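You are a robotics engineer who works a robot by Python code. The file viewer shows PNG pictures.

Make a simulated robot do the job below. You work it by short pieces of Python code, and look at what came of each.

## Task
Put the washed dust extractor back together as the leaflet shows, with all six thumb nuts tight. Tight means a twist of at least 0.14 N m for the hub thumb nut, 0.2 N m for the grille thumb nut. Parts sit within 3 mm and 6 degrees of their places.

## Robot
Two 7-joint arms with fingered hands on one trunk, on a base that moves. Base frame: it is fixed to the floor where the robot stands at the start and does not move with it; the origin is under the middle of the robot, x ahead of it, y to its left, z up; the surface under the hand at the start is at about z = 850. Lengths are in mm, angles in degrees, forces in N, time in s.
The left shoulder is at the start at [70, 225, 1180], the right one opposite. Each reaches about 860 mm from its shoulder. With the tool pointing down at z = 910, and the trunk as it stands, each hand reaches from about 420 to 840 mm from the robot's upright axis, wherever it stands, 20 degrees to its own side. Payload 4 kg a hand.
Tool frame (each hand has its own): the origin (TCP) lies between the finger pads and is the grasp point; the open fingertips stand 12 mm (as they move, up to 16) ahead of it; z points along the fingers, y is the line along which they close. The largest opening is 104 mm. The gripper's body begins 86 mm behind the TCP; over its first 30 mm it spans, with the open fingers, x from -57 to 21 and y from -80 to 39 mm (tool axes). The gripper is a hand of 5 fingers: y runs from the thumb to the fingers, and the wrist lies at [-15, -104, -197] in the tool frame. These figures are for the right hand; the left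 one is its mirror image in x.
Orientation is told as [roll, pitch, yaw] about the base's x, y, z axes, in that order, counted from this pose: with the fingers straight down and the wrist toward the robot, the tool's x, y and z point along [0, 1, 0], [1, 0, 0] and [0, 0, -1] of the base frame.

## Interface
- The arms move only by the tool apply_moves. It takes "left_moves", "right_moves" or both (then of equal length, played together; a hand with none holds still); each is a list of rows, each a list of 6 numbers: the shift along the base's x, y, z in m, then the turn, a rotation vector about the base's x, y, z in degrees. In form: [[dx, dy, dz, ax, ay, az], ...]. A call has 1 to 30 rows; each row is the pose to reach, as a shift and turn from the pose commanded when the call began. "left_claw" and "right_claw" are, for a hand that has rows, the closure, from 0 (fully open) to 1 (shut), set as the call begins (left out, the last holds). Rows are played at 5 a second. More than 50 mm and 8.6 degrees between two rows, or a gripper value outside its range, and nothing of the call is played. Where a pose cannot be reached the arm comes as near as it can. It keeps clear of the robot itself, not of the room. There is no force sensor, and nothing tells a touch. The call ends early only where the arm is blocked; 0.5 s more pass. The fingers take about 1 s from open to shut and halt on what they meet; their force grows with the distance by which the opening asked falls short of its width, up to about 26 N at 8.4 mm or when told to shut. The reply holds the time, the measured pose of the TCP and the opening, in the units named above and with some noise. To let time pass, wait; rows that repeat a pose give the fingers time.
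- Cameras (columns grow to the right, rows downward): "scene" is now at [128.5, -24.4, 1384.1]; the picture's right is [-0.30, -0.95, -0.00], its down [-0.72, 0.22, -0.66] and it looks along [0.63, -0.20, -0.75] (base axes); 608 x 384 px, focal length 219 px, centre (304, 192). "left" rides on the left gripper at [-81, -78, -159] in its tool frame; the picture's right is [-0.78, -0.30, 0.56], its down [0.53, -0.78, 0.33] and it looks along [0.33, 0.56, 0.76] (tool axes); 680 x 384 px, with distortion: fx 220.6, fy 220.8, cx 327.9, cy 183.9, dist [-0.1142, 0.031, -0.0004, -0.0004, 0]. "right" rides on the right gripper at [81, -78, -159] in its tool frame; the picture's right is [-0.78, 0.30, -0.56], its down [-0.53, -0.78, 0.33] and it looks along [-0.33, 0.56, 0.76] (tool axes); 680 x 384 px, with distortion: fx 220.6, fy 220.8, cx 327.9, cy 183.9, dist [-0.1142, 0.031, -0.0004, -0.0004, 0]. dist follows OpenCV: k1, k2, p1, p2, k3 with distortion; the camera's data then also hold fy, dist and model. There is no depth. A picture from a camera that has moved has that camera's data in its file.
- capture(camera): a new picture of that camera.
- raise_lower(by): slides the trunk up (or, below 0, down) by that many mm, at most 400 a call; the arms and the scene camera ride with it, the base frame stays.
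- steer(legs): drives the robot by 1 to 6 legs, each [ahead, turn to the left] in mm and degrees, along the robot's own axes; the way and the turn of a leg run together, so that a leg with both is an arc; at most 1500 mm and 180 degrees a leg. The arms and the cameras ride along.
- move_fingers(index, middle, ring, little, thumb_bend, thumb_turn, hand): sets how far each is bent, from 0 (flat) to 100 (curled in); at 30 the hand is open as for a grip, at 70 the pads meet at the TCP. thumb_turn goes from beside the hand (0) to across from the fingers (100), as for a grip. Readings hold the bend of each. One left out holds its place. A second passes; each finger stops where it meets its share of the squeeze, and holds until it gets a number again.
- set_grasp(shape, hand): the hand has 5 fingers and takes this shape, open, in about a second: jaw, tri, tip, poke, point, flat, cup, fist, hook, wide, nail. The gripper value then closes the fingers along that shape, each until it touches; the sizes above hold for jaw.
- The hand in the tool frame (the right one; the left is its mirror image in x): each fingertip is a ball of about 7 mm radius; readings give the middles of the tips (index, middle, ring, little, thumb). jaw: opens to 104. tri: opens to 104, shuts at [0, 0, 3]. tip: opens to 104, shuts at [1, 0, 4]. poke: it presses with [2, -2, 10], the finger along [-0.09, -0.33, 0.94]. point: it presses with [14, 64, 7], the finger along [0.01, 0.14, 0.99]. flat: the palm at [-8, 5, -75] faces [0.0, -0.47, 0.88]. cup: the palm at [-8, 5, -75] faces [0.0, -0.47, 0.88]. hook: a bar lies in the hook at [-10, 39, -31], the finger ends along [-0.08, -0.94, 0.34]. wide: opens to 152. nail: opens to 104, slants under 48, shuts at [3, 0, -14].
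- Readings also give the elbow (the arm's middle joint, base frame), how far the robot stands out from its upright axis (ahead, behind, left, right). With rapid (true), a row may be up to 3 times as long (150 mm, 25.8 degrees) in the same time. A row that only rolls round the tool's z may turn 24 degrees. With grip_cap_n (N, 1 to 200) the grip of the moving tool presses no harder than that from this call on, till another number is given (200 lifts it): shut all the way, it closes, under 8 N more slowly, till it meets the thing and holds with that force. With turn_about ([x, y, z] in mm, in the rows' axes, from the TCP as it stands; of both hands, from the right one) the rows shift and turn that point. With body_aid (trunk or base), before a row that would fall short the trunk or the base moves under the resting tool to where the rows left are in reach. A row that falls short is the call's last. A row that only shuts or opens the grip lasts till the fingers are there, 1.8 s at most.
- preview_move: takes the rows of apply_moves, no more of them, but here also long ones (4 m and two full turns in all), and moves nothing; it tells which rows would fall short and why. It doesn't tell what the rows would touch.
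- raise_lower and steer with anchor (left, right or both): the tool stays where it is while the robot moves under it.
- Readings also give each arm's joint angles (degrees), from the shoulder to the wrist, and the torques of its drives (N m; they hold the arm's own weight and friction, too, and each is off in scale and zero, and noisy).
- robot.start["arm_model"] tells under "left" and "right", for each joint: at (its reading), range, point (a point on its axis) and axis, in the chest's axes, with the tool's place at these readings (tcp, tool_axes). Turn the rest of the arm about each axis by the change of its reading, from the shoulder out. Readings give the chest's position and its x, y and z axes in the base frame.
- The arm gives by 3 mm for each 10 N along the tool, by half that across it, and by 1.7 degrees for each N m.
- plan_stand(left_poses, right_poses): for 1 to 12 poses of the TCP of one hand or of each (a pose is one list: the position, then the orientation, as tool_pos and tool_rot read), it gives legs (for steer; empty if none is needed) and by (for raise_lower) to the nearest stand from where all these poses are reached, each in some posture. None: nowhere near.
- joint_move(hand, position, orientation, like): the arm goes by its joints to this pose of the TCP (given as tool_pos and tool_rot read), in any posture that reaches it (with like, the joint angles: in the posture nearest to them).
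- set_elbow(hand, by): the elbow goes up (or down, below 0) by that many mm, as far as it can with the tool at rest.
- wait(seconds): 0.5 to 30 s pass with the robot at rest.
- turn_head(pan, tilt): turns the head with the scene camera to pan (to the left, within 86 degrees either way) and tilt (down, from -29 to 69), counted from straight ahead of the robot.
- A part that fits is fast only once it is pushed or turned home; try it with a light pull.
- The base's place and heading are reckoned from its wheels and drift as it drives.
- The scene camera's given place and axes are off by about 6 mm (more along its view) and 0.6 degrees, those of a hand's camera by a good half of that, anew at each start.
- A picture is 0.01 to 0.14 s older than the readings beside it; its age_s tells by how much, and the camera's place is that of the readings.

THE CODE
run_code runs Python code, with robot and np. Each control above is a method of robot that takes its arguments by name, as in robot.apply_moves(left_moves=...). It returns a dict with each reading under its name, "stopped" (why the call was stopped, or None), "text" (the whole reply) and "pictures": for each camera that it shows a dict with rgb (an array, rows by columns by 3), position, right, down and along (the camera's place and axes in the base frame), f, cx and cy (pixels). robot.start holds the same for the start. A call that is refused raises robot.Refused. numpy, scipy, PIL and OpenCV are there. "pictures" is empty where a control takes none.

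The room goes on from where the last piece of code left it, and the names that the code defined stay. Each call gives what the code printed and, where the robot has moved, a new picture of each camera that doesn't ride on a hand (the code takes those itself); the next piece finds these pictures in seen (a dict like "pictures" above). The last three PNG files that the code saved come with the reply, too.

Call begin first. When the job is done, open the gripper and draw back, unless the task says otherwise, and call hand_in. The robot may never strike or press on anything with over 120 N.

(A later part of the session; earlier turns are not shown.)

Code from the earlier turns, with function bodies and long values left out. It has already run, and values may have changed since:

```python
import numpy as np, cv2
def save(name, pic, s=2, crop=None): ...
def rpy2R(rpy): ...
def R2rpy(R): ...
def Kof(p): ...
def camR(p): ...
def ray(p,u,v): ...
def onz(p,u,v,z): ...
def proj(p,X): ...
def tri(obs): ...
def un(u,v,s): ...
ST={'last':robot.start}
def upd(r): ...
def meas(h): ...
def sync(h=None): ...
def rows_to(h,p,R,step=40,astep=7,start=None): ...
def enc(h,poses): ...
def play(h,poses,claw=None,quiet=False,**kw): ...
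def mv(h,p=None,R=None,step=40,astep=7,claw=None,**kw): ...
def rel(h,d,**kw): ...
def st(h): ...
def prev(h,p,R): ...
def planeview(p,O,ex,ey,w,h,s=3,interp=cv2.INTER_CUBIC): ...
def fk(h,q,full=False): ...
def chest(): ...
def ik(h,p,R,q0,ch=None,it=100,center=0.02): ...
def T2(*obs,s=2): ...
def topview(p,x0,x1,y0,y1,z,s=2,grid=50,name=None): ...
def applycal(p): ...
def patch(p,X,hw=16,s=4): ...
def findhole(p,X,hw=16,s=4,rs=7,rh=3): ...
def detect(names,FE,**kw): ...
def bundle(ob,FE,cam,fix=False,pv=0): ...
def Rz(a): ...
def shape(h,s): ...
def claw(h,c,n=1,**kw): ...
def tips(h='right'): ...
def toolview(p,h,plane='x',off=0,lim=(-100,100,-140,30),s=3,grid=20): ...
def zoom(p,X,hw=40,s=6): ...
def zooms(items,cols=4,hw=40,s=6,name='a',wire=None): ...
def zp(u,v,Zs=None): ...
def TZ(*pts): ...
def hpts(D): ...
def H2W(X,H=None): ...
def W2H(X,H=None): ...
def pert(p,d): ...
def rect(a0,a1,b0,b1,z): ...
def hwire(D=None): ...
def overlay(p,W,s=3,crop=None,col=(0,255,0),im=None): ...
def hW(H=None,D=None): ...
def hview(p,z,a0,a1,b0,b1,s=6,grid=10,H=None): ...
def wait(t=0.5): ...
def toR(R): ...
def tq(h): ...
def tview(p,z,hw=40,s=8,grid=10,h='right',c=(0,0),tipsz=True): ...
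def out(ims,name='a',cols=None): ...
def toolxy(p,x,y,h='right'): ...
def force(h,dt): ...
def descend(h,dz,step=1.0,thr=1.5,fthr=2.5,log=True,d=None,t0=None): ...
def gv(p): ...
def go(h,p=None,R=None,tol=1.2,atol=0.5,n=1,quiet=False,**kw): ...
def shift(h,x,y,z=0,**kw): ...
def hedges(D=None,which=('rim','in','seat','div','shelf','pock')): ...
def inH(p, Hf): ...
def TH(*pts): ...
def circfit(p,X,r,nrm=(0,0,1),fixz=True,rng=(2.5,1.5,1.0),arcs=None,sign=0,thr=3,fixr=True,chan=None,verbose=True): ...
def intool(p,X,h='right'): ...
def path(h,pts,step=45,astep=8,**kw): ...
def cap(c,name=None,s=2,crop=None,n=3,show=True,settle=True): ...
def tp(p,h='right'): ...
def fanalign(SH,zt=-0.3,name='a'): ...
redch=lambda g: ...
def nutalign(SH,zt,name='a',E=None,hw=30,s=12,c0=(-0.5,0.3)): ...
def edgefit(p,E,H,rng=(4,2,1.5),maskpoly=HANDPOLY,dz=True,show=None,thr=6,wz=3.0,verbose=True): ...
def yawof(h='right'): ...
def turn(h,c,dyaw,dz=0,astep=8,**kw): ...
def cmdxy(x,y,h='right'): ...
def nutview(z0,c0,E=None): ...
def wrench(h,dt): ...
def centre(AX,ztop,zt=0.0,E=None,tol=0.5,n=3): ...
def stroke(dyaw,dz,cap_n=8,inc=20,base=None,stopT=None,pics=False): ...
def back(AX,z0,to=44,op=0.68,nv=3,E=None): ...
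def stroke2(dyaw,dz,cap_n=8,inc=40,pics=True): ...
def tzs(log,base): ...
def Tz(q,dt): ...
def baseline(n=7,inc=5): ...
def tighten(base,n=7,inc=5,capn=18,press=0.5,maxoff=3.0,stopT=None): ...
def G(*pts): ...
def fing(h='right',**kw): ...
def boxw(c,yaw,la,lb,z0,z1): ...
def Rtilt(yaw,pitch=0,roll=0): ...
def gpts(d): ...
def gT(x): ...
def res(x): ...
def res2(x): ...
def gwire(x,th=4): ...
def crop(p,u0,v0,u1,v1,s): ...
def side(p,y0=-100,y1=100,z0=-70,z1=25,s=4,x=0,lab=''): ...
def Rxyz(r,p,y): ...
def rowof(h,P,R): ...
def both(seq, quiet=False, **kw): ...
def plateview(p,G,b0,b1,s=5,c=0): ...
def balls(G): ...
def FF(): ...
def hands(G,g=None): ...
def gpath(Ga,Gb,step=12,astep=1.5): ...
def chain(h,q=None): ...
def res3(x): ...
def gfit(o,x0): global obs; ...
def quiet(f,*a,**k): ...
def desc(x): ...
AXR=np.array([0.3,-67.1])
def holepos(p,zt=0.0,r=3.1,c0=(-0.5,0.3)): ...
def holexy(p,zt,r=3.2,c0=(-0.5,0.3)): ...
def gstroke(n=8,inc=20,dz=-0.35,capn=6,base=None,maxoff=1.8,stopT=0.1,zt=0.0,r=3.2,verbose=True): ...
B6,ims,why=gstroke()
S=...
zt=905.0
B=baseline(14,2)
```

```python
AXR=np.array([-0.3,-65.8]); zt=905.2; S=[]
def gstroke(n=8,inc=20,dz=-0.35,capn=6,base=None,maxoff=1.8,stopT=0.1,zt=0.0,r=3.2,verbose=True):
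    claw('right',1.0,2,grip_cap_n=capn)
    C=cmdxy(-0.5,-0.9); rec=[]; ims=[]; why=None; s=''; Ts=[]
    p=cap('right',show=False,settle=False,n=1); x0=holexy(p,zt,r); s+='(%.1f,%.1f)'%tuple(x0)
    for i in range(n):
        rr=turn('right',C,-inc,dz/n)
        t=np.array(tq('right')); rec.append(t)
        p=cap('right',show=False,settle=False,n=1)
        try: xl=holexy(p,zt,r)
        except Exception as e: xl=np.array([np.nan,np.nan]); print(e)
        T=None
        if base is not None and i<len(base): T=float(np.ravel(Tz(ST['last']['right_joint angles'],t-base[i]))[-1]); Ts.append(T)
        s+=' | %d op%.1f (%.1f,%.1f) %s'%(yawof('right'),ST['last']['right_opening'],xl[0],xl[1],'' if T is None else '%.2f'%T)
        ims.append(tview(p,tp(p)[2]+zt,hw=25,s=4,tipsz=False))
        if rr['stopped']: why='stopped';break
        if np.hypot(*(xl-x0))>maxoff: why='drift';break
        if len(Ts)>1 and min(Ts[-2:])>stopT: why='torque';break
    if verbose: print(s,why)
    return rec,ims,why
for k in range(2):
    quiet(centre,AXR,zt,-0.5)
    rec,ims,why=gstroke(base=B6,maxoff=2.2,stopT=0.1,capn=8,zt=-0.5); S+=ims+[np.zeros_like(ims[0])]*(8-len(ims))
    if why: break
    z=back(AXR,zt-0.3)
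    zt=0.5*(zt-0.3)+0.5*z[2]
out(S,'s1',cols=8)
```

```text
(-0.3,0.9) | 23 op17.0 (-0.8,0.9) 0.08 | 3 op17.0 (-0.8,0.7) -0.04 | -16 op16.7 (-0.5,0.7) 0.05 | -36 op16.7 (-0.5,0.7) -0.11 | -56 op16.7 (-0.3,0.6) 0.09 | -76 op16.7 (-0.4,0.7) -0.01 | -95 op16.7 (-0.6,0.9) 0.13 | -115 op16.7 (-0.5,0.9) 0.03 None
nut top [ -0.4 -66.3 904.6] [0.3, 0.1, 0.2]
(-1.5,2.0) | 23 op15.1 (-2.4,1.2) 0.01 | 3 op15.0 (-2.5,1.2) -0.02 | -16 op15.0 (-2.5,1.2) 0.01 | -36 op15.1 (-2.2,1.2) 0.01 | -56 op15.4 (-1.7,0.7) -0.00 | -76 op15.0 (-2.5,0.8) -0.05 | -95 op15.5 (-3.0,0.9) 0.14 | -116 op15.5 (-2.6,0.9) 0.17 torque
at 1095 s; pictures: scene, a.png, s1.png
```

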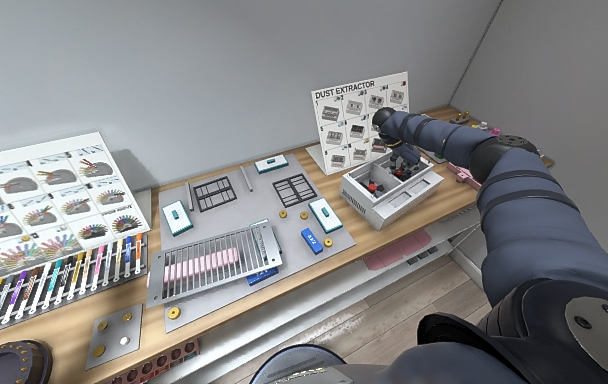

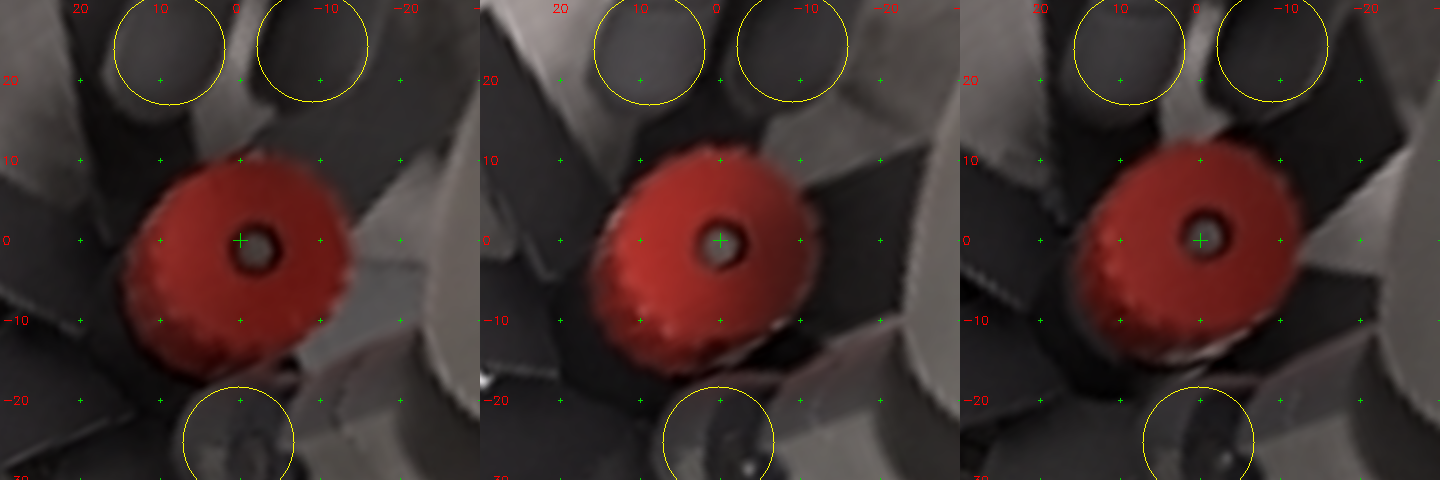

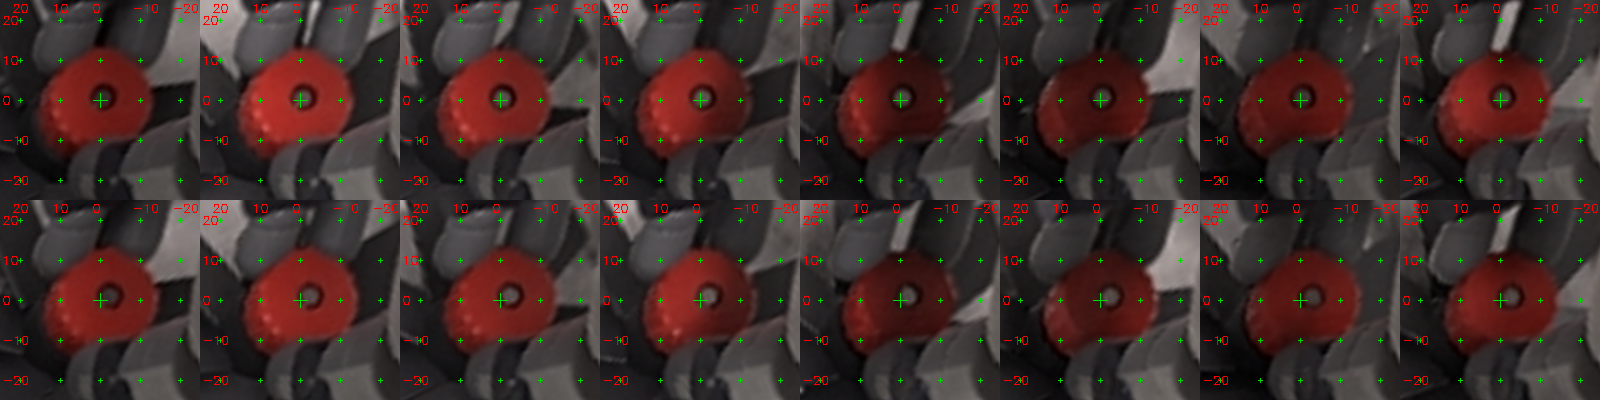

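```python
B8=rec
z=back(AXR,904.5,to=10)
AXR=0.5*AXR+0.5*np.array(z[:2]); zt=904.6
centre(AXR,zt,0.5)
B=baseline(14,2)
centre(AXR,zt,0.5)
r=tighten(B,n=14,inc=2,capn=200,press=0,stopT=0.33,maxoff=2.5)
```

```text
nut top [ -0.1 -66.2 904.6] [0.1, 0.1, 0.1]
centred [-2.7  0.6  0.2] [ 664.8 -559.1   17.5    2.4]
base sd [29. 39.  6. 23.  5.  6.  3.]
centred [-2.2  0.7  0.9] [ 664.9 -559.7   17.4    2.4]
yaw 9 op 16.0 nut [-0.2  0. ] F [0.8 0.5 0. ] Tz -0.046 dtq [-76  45   0 -27  -4 -16  -5] e [0.9 2.1 0.3]
yaw 7 op 14.8 nut [-0.6 -0.5] F [0.6 0.3 0. ] Tz -0.002 dtq [-15  -1 -17 -11 -13 -18  -2] e [0.5 1.6 1. ]
yaw 5 op 15.1 nut [-0.7 -0.6] F [0.4 1.5 0.1] Tz -0.098 dtq [ -95   64   20 -104   -7  -11  -12] e [0.4 1.1 1.1]
yaw 3 op 15.2 nut [-0.4 -0.3] F [-0.   1.6  0.5] Tz 0.020 dtq [-12  89 -33 -72 -28  -4  -5] e [0.2 1.1 0.2]
yaw 1 op 15.2 nut [-0.3 -0.3] F [-0.7  1.1  1.1] Tz 0.016 dtq [-99 -33  18 -92 -11 -10  -3] e [-0.1  1.6  0. ]
yaw 0 op 15.2 nut [-0.4 -0.4] F [0.9 1.7 0.2] Tz 0.055 dtq [-17  92 -50 -85 -29 -29  -4] e [-0.   1.1  0.1]
yaw -2 op 15.1 nut [-0.3 -0.1] F [0.4 1.7 0.5] Tz 0.043 dtq [-12  90 -48 -75 -33 -21  -4] e [-0.1  0.9  0.2]
yaw -4 op 15.1 nut [-0.4  0.2] F [1.4 1.  0.2] Tz 0.043 dtq [-28  75 -70 -46 -17 -39  -3] e [0.2 0.8 1.5]
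yaw -6 op 15.1 nut [-0.4  0.1] F [-0.2  1.7  1. ] Tz -0.074 dtq [ -62   19  -26 -107  -14  -21  -12] e [0.4 0.7 1.4]
yaw -8 op 15.1 nut [-0.5  0. ] F [-0.4  0.8  0.8] Tz -0.052 dtq [-14 -30 -29 -51 -11 -13  -8] e [0.4 0.9 1.4]
yaw -10 op 15.1 nut [-0.5 -0.1] F [-0.1  0.6  0.4] Tz -0.048 dtq [  8 -54 -22 -31 -13 -15  -8] e [0.5 1.2 1.4]
yaw -12 op 15.1 nut [-0.5  0.2] F [-0.4  0.6  0.5] Tz 0.057 dtq [ -1 -37 -15 -23 -19 -14   1] e [0.5 1.2 1.4]
yaw -14 op 14.4 nut [-0.4  0.2] F [0.1 0.9 0.9] Tz 0.078 dtq [-52  -3 -35 -36 -23 -31   0] e [0.6 0.9 1.6]
yaw -16 op 14.4 nut [-0.5 -0. ] F [-0.1  0.7  0.6] Tz 0.040 dtq [-16  62 -34 -13 -16  -8   1] e [0.7 1.3 1.5]
yaw -18 op 14.4 nut [-0.4 -0.1] F [0.3 1.  0.5] Tz 0.086 dtq [-19   8 -44 -41 -21 -33   0] e [0.7 0.7 1.7]
at 1129 s; pictures: scene, a.png, b.png
```

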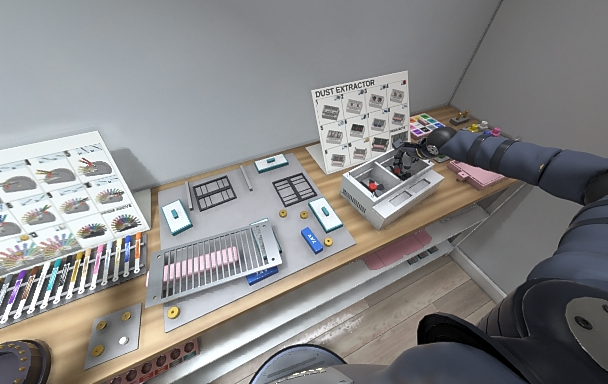

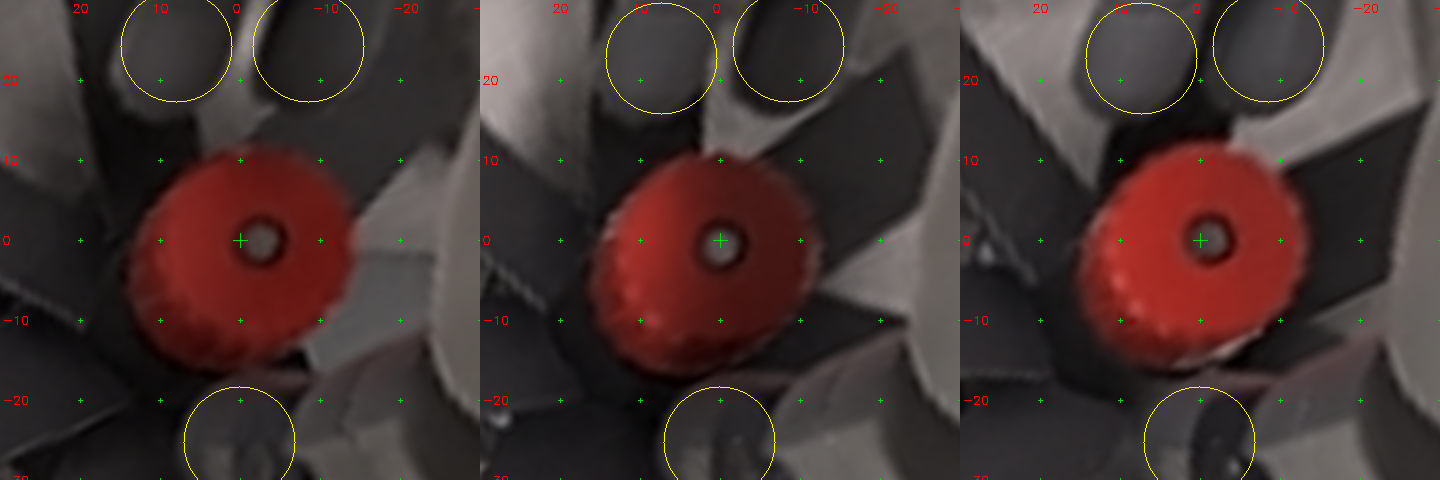

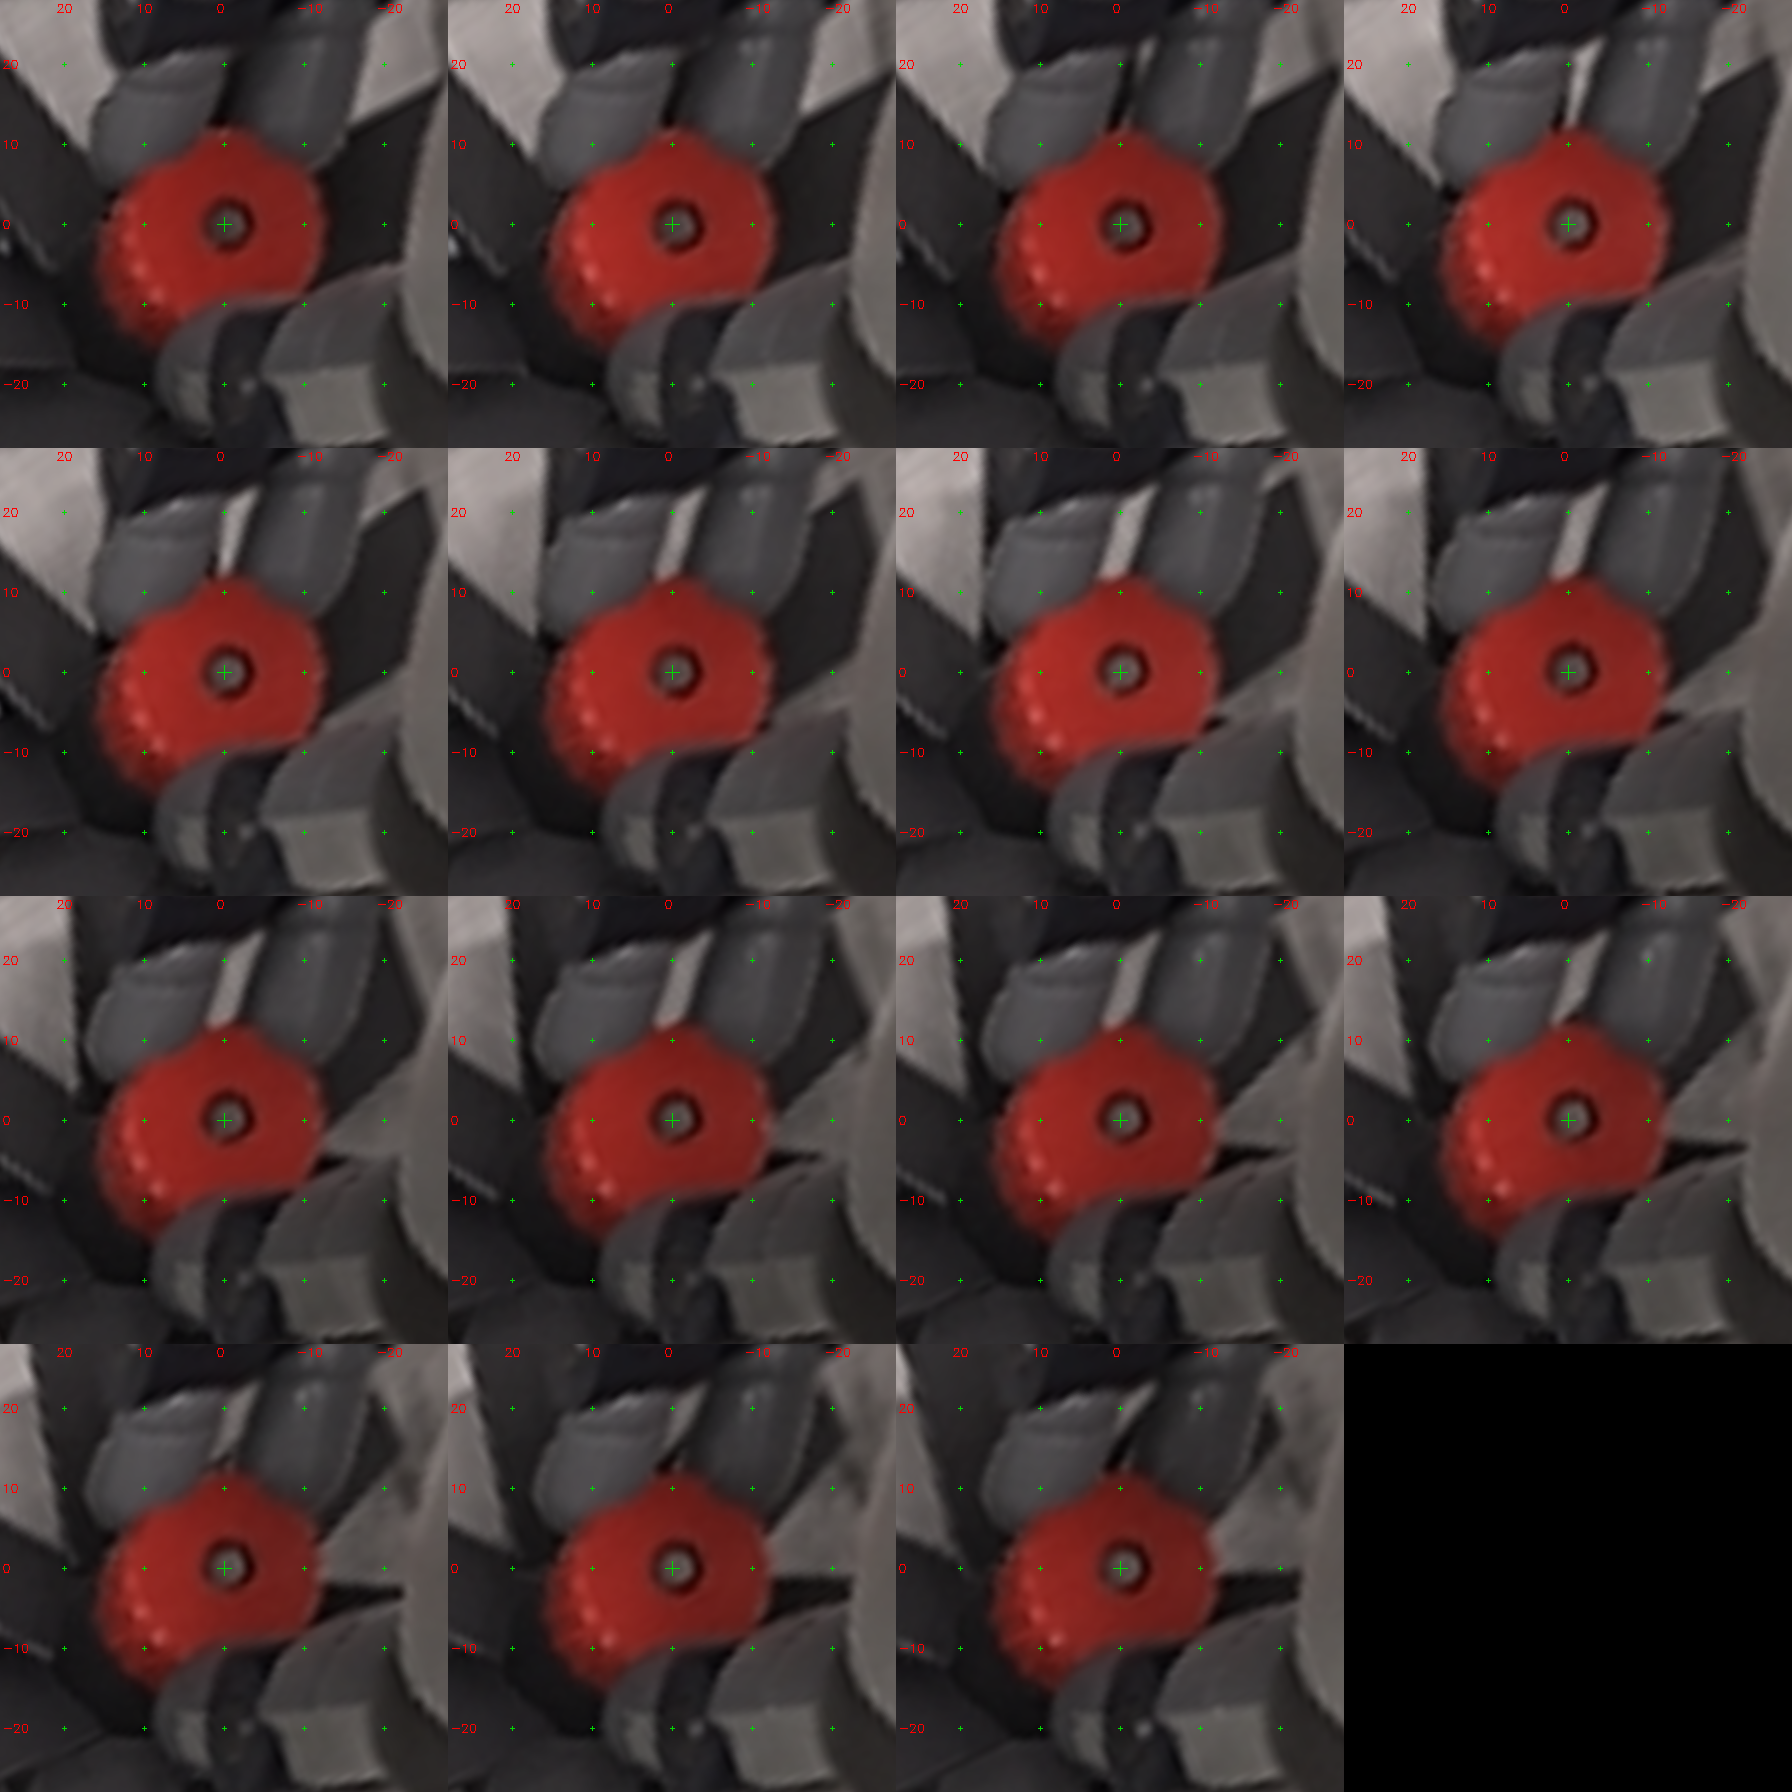

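```python
BY=np.array([23.5-20*i for i in range(8)]); BT=(np.array(B6)+np.array(B8))/2
def basefn(BY,BT,deg=3):
    cs=[np.polyfit(BY,BT[:,j],deg) for j in range(7)]
    return lambda y:np.array([np.polyval(c,y) for c in cs])
def wind(yend,bf,inc=5,zt=0.5,maxoff=2.0,stopT=0.2,r=3.2,dzdeg=-0.8/360,show=True,C=None):
    C=cmdxy(-0.5,-0.9) if C is None else C
    ims=[];Ts=[];why=None;s=''
    p=cap('right',show=False,settle=False,n=1); x0=holexy(p,zt,r)
    while yawof('right')-inc>=yend-0.1:
        rr=turn('right',C,-inc,dzdeg*inc)
        t=np.array(tq('right')); y=yawof('right')
        T=float(Tz(ST['last']['right_joint angles'],t-bf(y))[-1]); Ts.append(T)
        p=cap('right',show=False,settle=False,n=1); xl=holexy(p,zt,r)
        s+=' | %d op%.1f (%.1f,%.1f) %.2f'%(y,ST['last']['right_opening'],xl[0],xl[1],T)
        ims.append(tview(p,tp(p)[2]+zt,hw=25,s=4,tipsz=False))
        if rr['stopped']: why='stopped';break
        if np.hypot(*(xl-x0))>maxoff: why='drift';break
        if len(Ts)>1 and min(Ts[-2:])>stopT: why='torque';break
    print(s,why)
    if show and ims: out(ims[-8:],'w',cols=8)
    return why
bf=basefn(BY,BT)
wind(-115,bf,inc=5,stopT=0.22)
```

```text
| -23 op14.3 (-0.2,-0.1) 0.05 | -28 op14.3 (-0.2,-0.1) -0.02 | -33 op14.3 (-0.3,-0.1) 0.07 | -38 op14.3 (-0.4,-0.0) 0.08 | -43 op14.3 (-0.5,-0.0) 0.07 | -48 op14.3 (-0.4,-0.2) 0.09 | -53 op13.6 (-0.2,-0.0) 0.06 | -58 op13.6 (-0.3,-0.3) 0.07 | -63 op13.7 (-0.4,-0.3) 0.04 | -68 op13.7 (-0.5,0.2) 0.08 | -73 op14.1 (-0.5,-0.1) -0.00 | -78 op14.1 (-0.6,0.1) 0.05 | -83 op14.1 (-0.6,0.1) 0.05 | -88 op14.8 (-1.2,0.4) 0.07 | -92 op14.8 (-0.9,0.3) -0.02 | -97 op14.7 (-0.9,0.3) 0.05 | -102 op14.7 (-0.8,0.1) -0.05 | -107 op14.7 (-0.7,0.2) 0.00 | -112 op14.7 (-0.7,0.1) 0.03 None
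at 1141 s; pictures: scene, w.png
```

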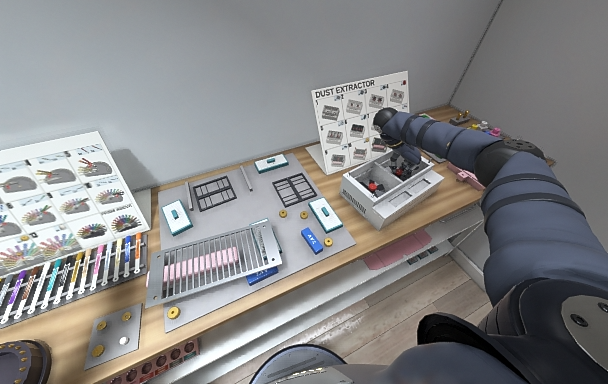

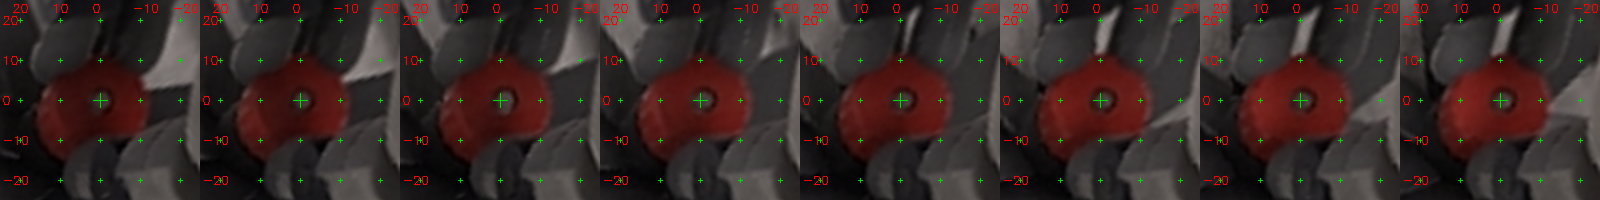

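```python
st('right')
z=back(AXR,904.3)
AXR=0.5*AXR+0.5*np.array(z[:2]); zt=904.3
centre(AXR,zt,0.5)
claw('right',1.0,3,grip_cap_n=200)
why=wind(-115,bf,inc=5,stopT=0.22)
```

```text
right t 1140.9 pos [ 683.2 -622.2  907.1] rot [   0.2    0.2 -112.9] err [0.8 3.7 1.5] aerr [ 0.1 -0.3  0.1] open 14.7 q [ 78.  49. -91.  61.  58. -99. 126.]
nut top [ -0.2 -66.5 904.8] [0.4, 0.4, 0.2]
centred [-1.5  0.9  0.6] [ 665.8 -559.6   17.4    1.5]
 | 38 op16.2 (0.7,0.5) 0.03 | 33 op16.2 (0.5,0.6) 0.11 | 28 op16.3 (0.6,0.5) 0.03 | 23 op16.0 (0.5,0.4) 0.12 | 18 op16.0 (0.6,0.3) 0.07 | 13 op15.5 (0.7,0.5) 0.11 | 8 op15.6 (0.6,0.5) 0.05 | 3 op15.0 (0.4,0.6) 0.10 | -1 op14.9 (0.3,1.0) 0.09 | -6 op13.6 (0.6,1.3) 0.05 | -11 op13.7 (1.2,2.0) 0.21 | -16 op13.6 (1.5,1.7) 0.14 | -21 op14.3 (-3.9,0.7) 0.07 drift
at 1164 s; pictures: scene, a.png, w.png
```

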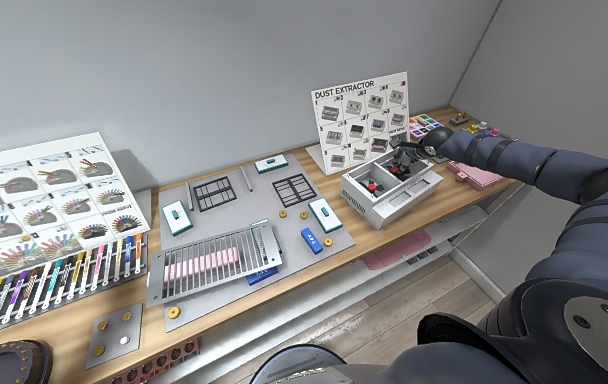

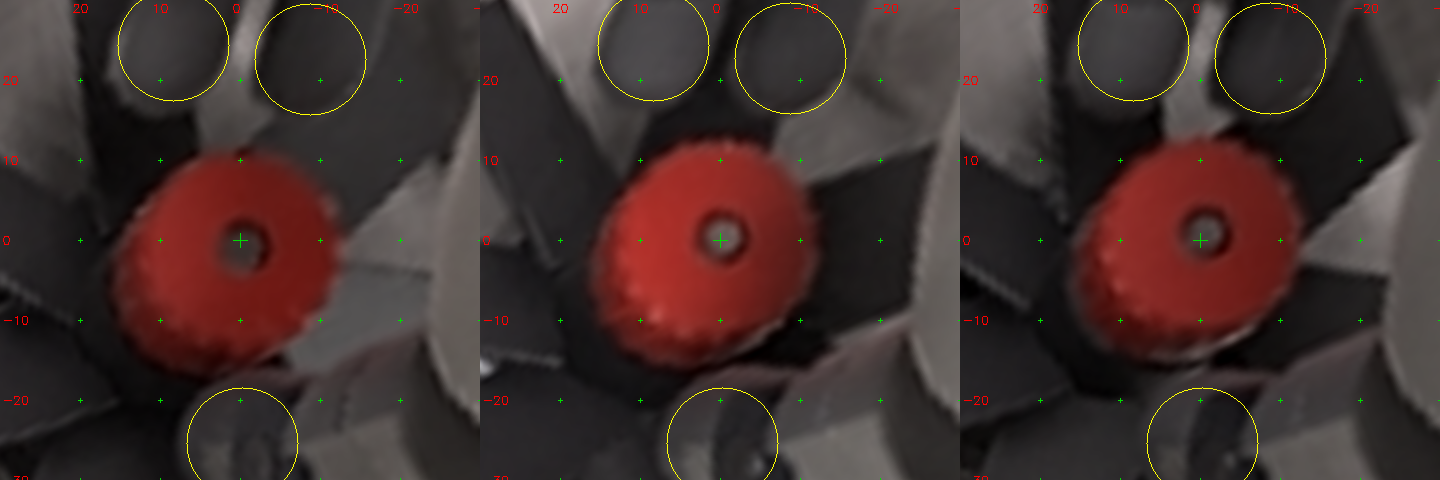

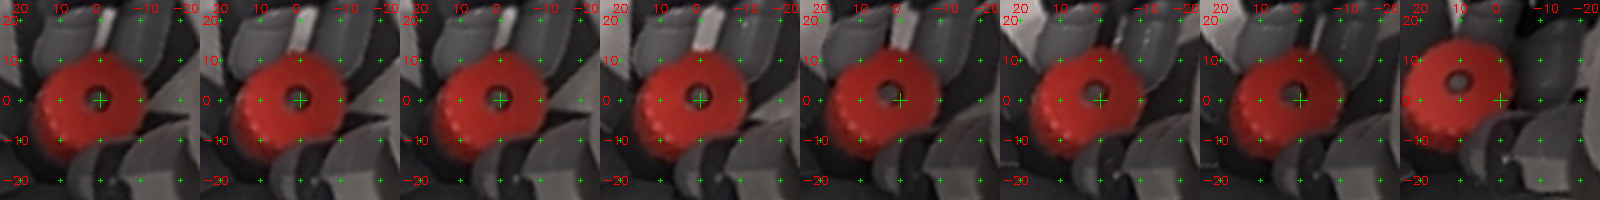

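```python
p0=cap('right',show=False)
claw('right',0.8,2,grip_cap_n=3)
claw('right',0.62,3)
p1=cap('right','a',s=2)
out([tview(p0,906,hw=40,s=8),tview(p1,906,hw=40,s=8)],'b')
```

```text
at 1169 s; pictures: scene, a.png, b.png
```

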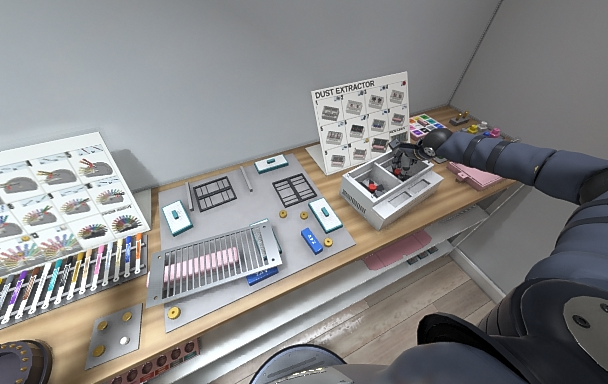

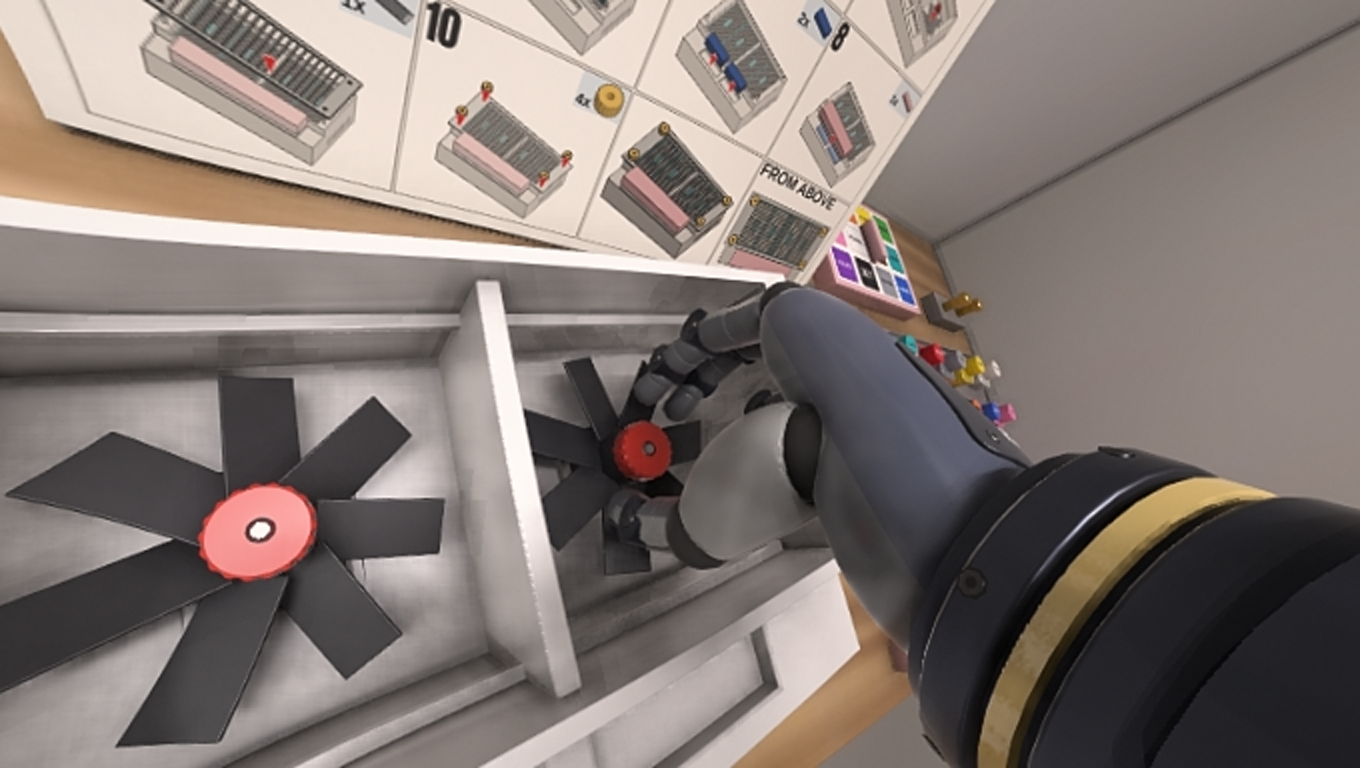

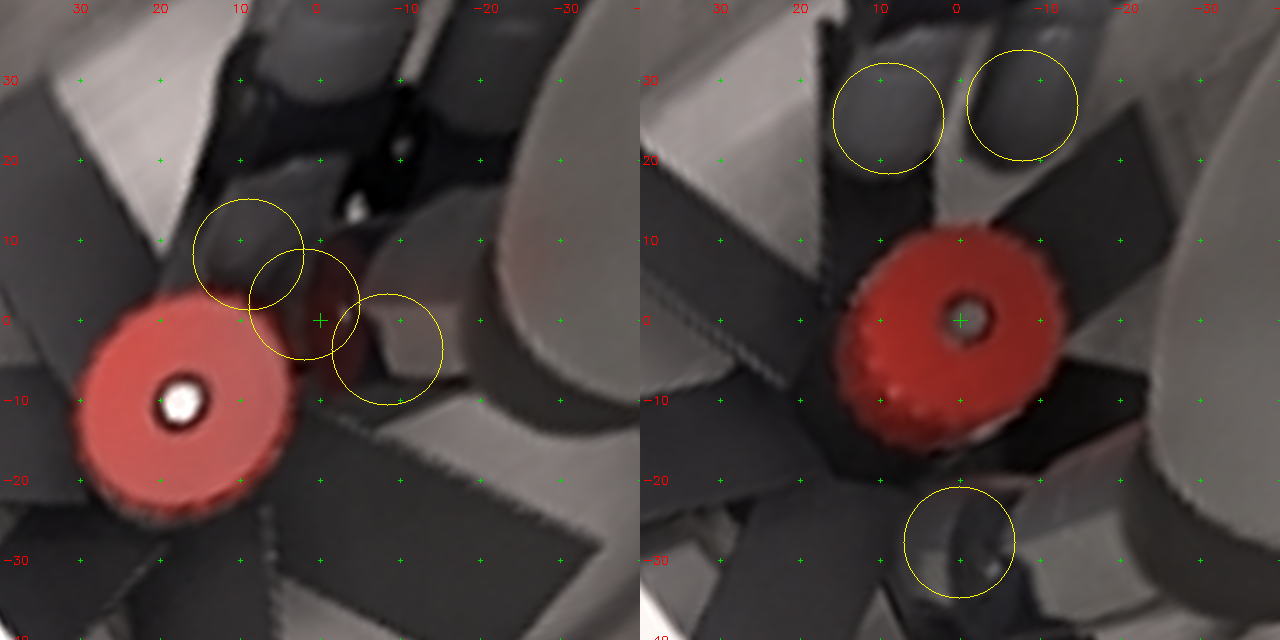

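```python
turn('right',cmdxy(-0.5,-0.9),-115-yawof('right'))
z=back(AXR,904.5,to=-10,op=0.66)
AXR=np.array(z[:2]); zt=904.5
centre(AXR,zt,1.0)
B=baseline(14,2)
centre(AXR,zt,1.0)
p=cap('right',show=False); print('hole in tool',holexy(p,1.0))
```

```text
nut top [  0.5 -66.9 904.8] [0.2, 0.4, 0.5]
centred [-1.2  0.5  0.8] [ 664.3 -558.8   17.6    1.8]
base sd [25. 25.  9. 15.  2.  4.  2.]
centred [-0.5 -0.1  0.6] [ 664.1 -558.8   17.5    2.4]
hole in tool [-1.   0.9]
at 1193 s; pictures: scene, a.png
```

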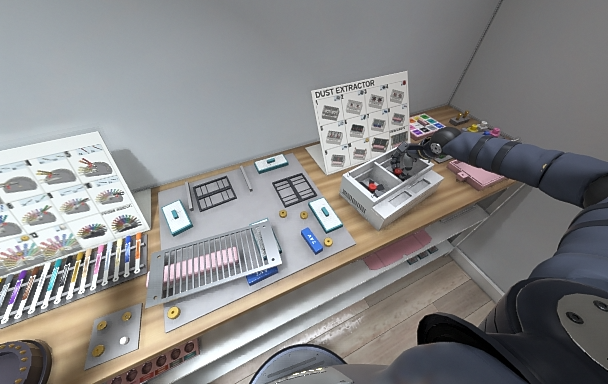

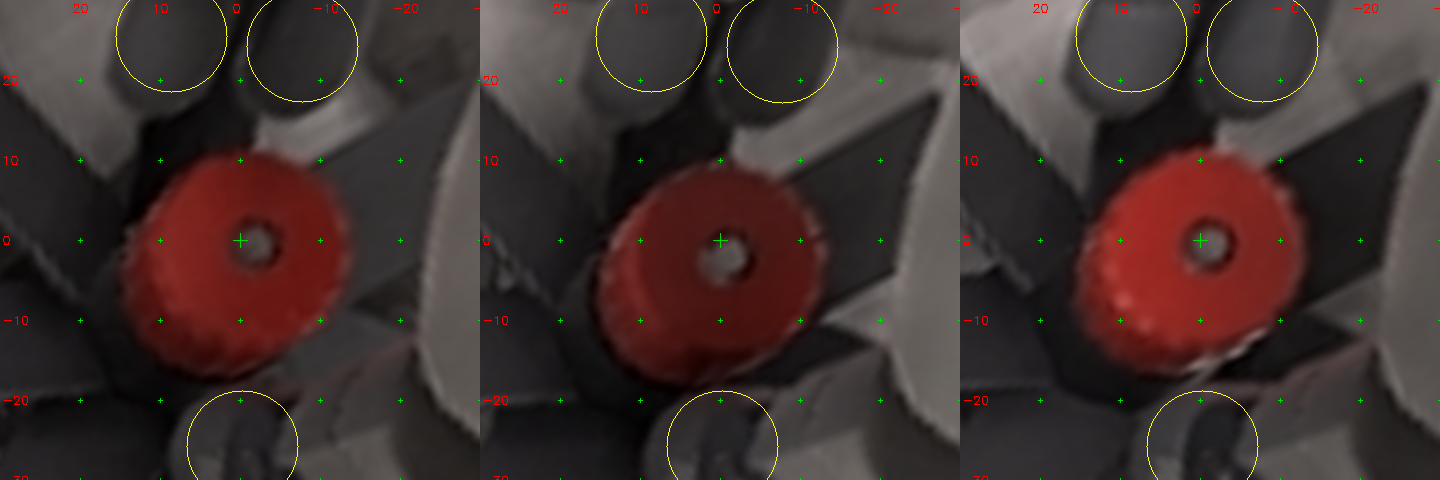

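```python
r=tighten(B,n=12,inc=2,capn=200,press=0,stopT=0.30,maxoff=2.3)
claw('right',0.66,2)
```

```text
yaw -10 op 18.1 nut [-2.1  0.9] F [-0.4  0.6 -0.3] Tz -0.055 dtq [ 30 127   2 -26   0  22  -2] e [0.2 2.6 1.8]
yaw -12 op 16.3 nut [-2.4  1. ] F [ 1.   0.7 -0.6] Tz -0.122 dtq [ 11  81 -15 -43   6  -8 -11] e [0.6 2.6 1.9]
yaw -14 op 16.1 nut [-2.9  1.1] F [0.2 1.2 0.5] Tz -0.069 dtq [-43 102 -26 -71  -3  -9  -8] e [0.5 2.4 2. ]
yaw -16 op 15.8 nut [-3.1  1.3] F [ 0.5  0.5 -0.2] Tz 0.016 dtq [-29  86  -3  -9  -9  -8   0] e [0.7 2.8 2. ]
yaw -18 op 15.7 nut [-3.   1.2] F [0.3 0.6 0.1] Tz -0.001 dtq [-27 115 -14 -18  -4  -1   0] e [2.2 3.  0.1]
yaw -20 op 15.8 nut [-3.3  1.3] F [-0.1  2.3  1.9] Tz -0.009 dtq [-121  221  -82 -112  -13  -22   -5] e [2.1 2.7 0.2]
yaw -22 op 15.8 nut [-3.3  1.5] F [1.6 1.9 1.2] Tz 0.014 dtq [-153  201  -84  -86  -13  -52   -8] e [2.2 2.7 0.2]
yaw -24 op 15.8 nut [-3.4  1.5] F [2.3 2.3 2. ] Tz 0.156 dtq [-211  247 -145 -110   -9  -83    0] e [1.9 3.  0.3]
yaw -26 op 16.0 nut [-2.8  1.7] F [ 1.4  1.2 -0.1] Tz 0.105 dtq [  7 180 -76 -35 -16 -35   3] e [0.4 1.8 1.6]
yaw -28 op 15.8 nut [-3.   1.4] F [ 1.4  2.  -0.6] Tz 0.024 dtq [-47 224 -16 -77 -25 -38  -5] e [0.5 1.7 1.7]
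yaw -30 op 15.7 nut [-3.1  1.7] F [0.7 2.5 1.3] Tz 0.126 dtq [-110  190  -67 -129  -20  -54    2] e [0.6 1.9 1.5]
yaw -32 op 15.3 nut [-3.2  1.8] F [0.4 2.5 0.9] Tz 0.047 dtq [ -60  239  -56 -125  -19  -35   -1] e [0.6 1.9 1.7]
yaw -34 op 15.3 nut [-2.7  2.3] F [1.3 1.  1.7] Tz 0.145 dtq [-139  154 -105  -44    5  -47    5] e [0.7 1.9 1.6]
at 1205 s; pictures: scene, b.png
```

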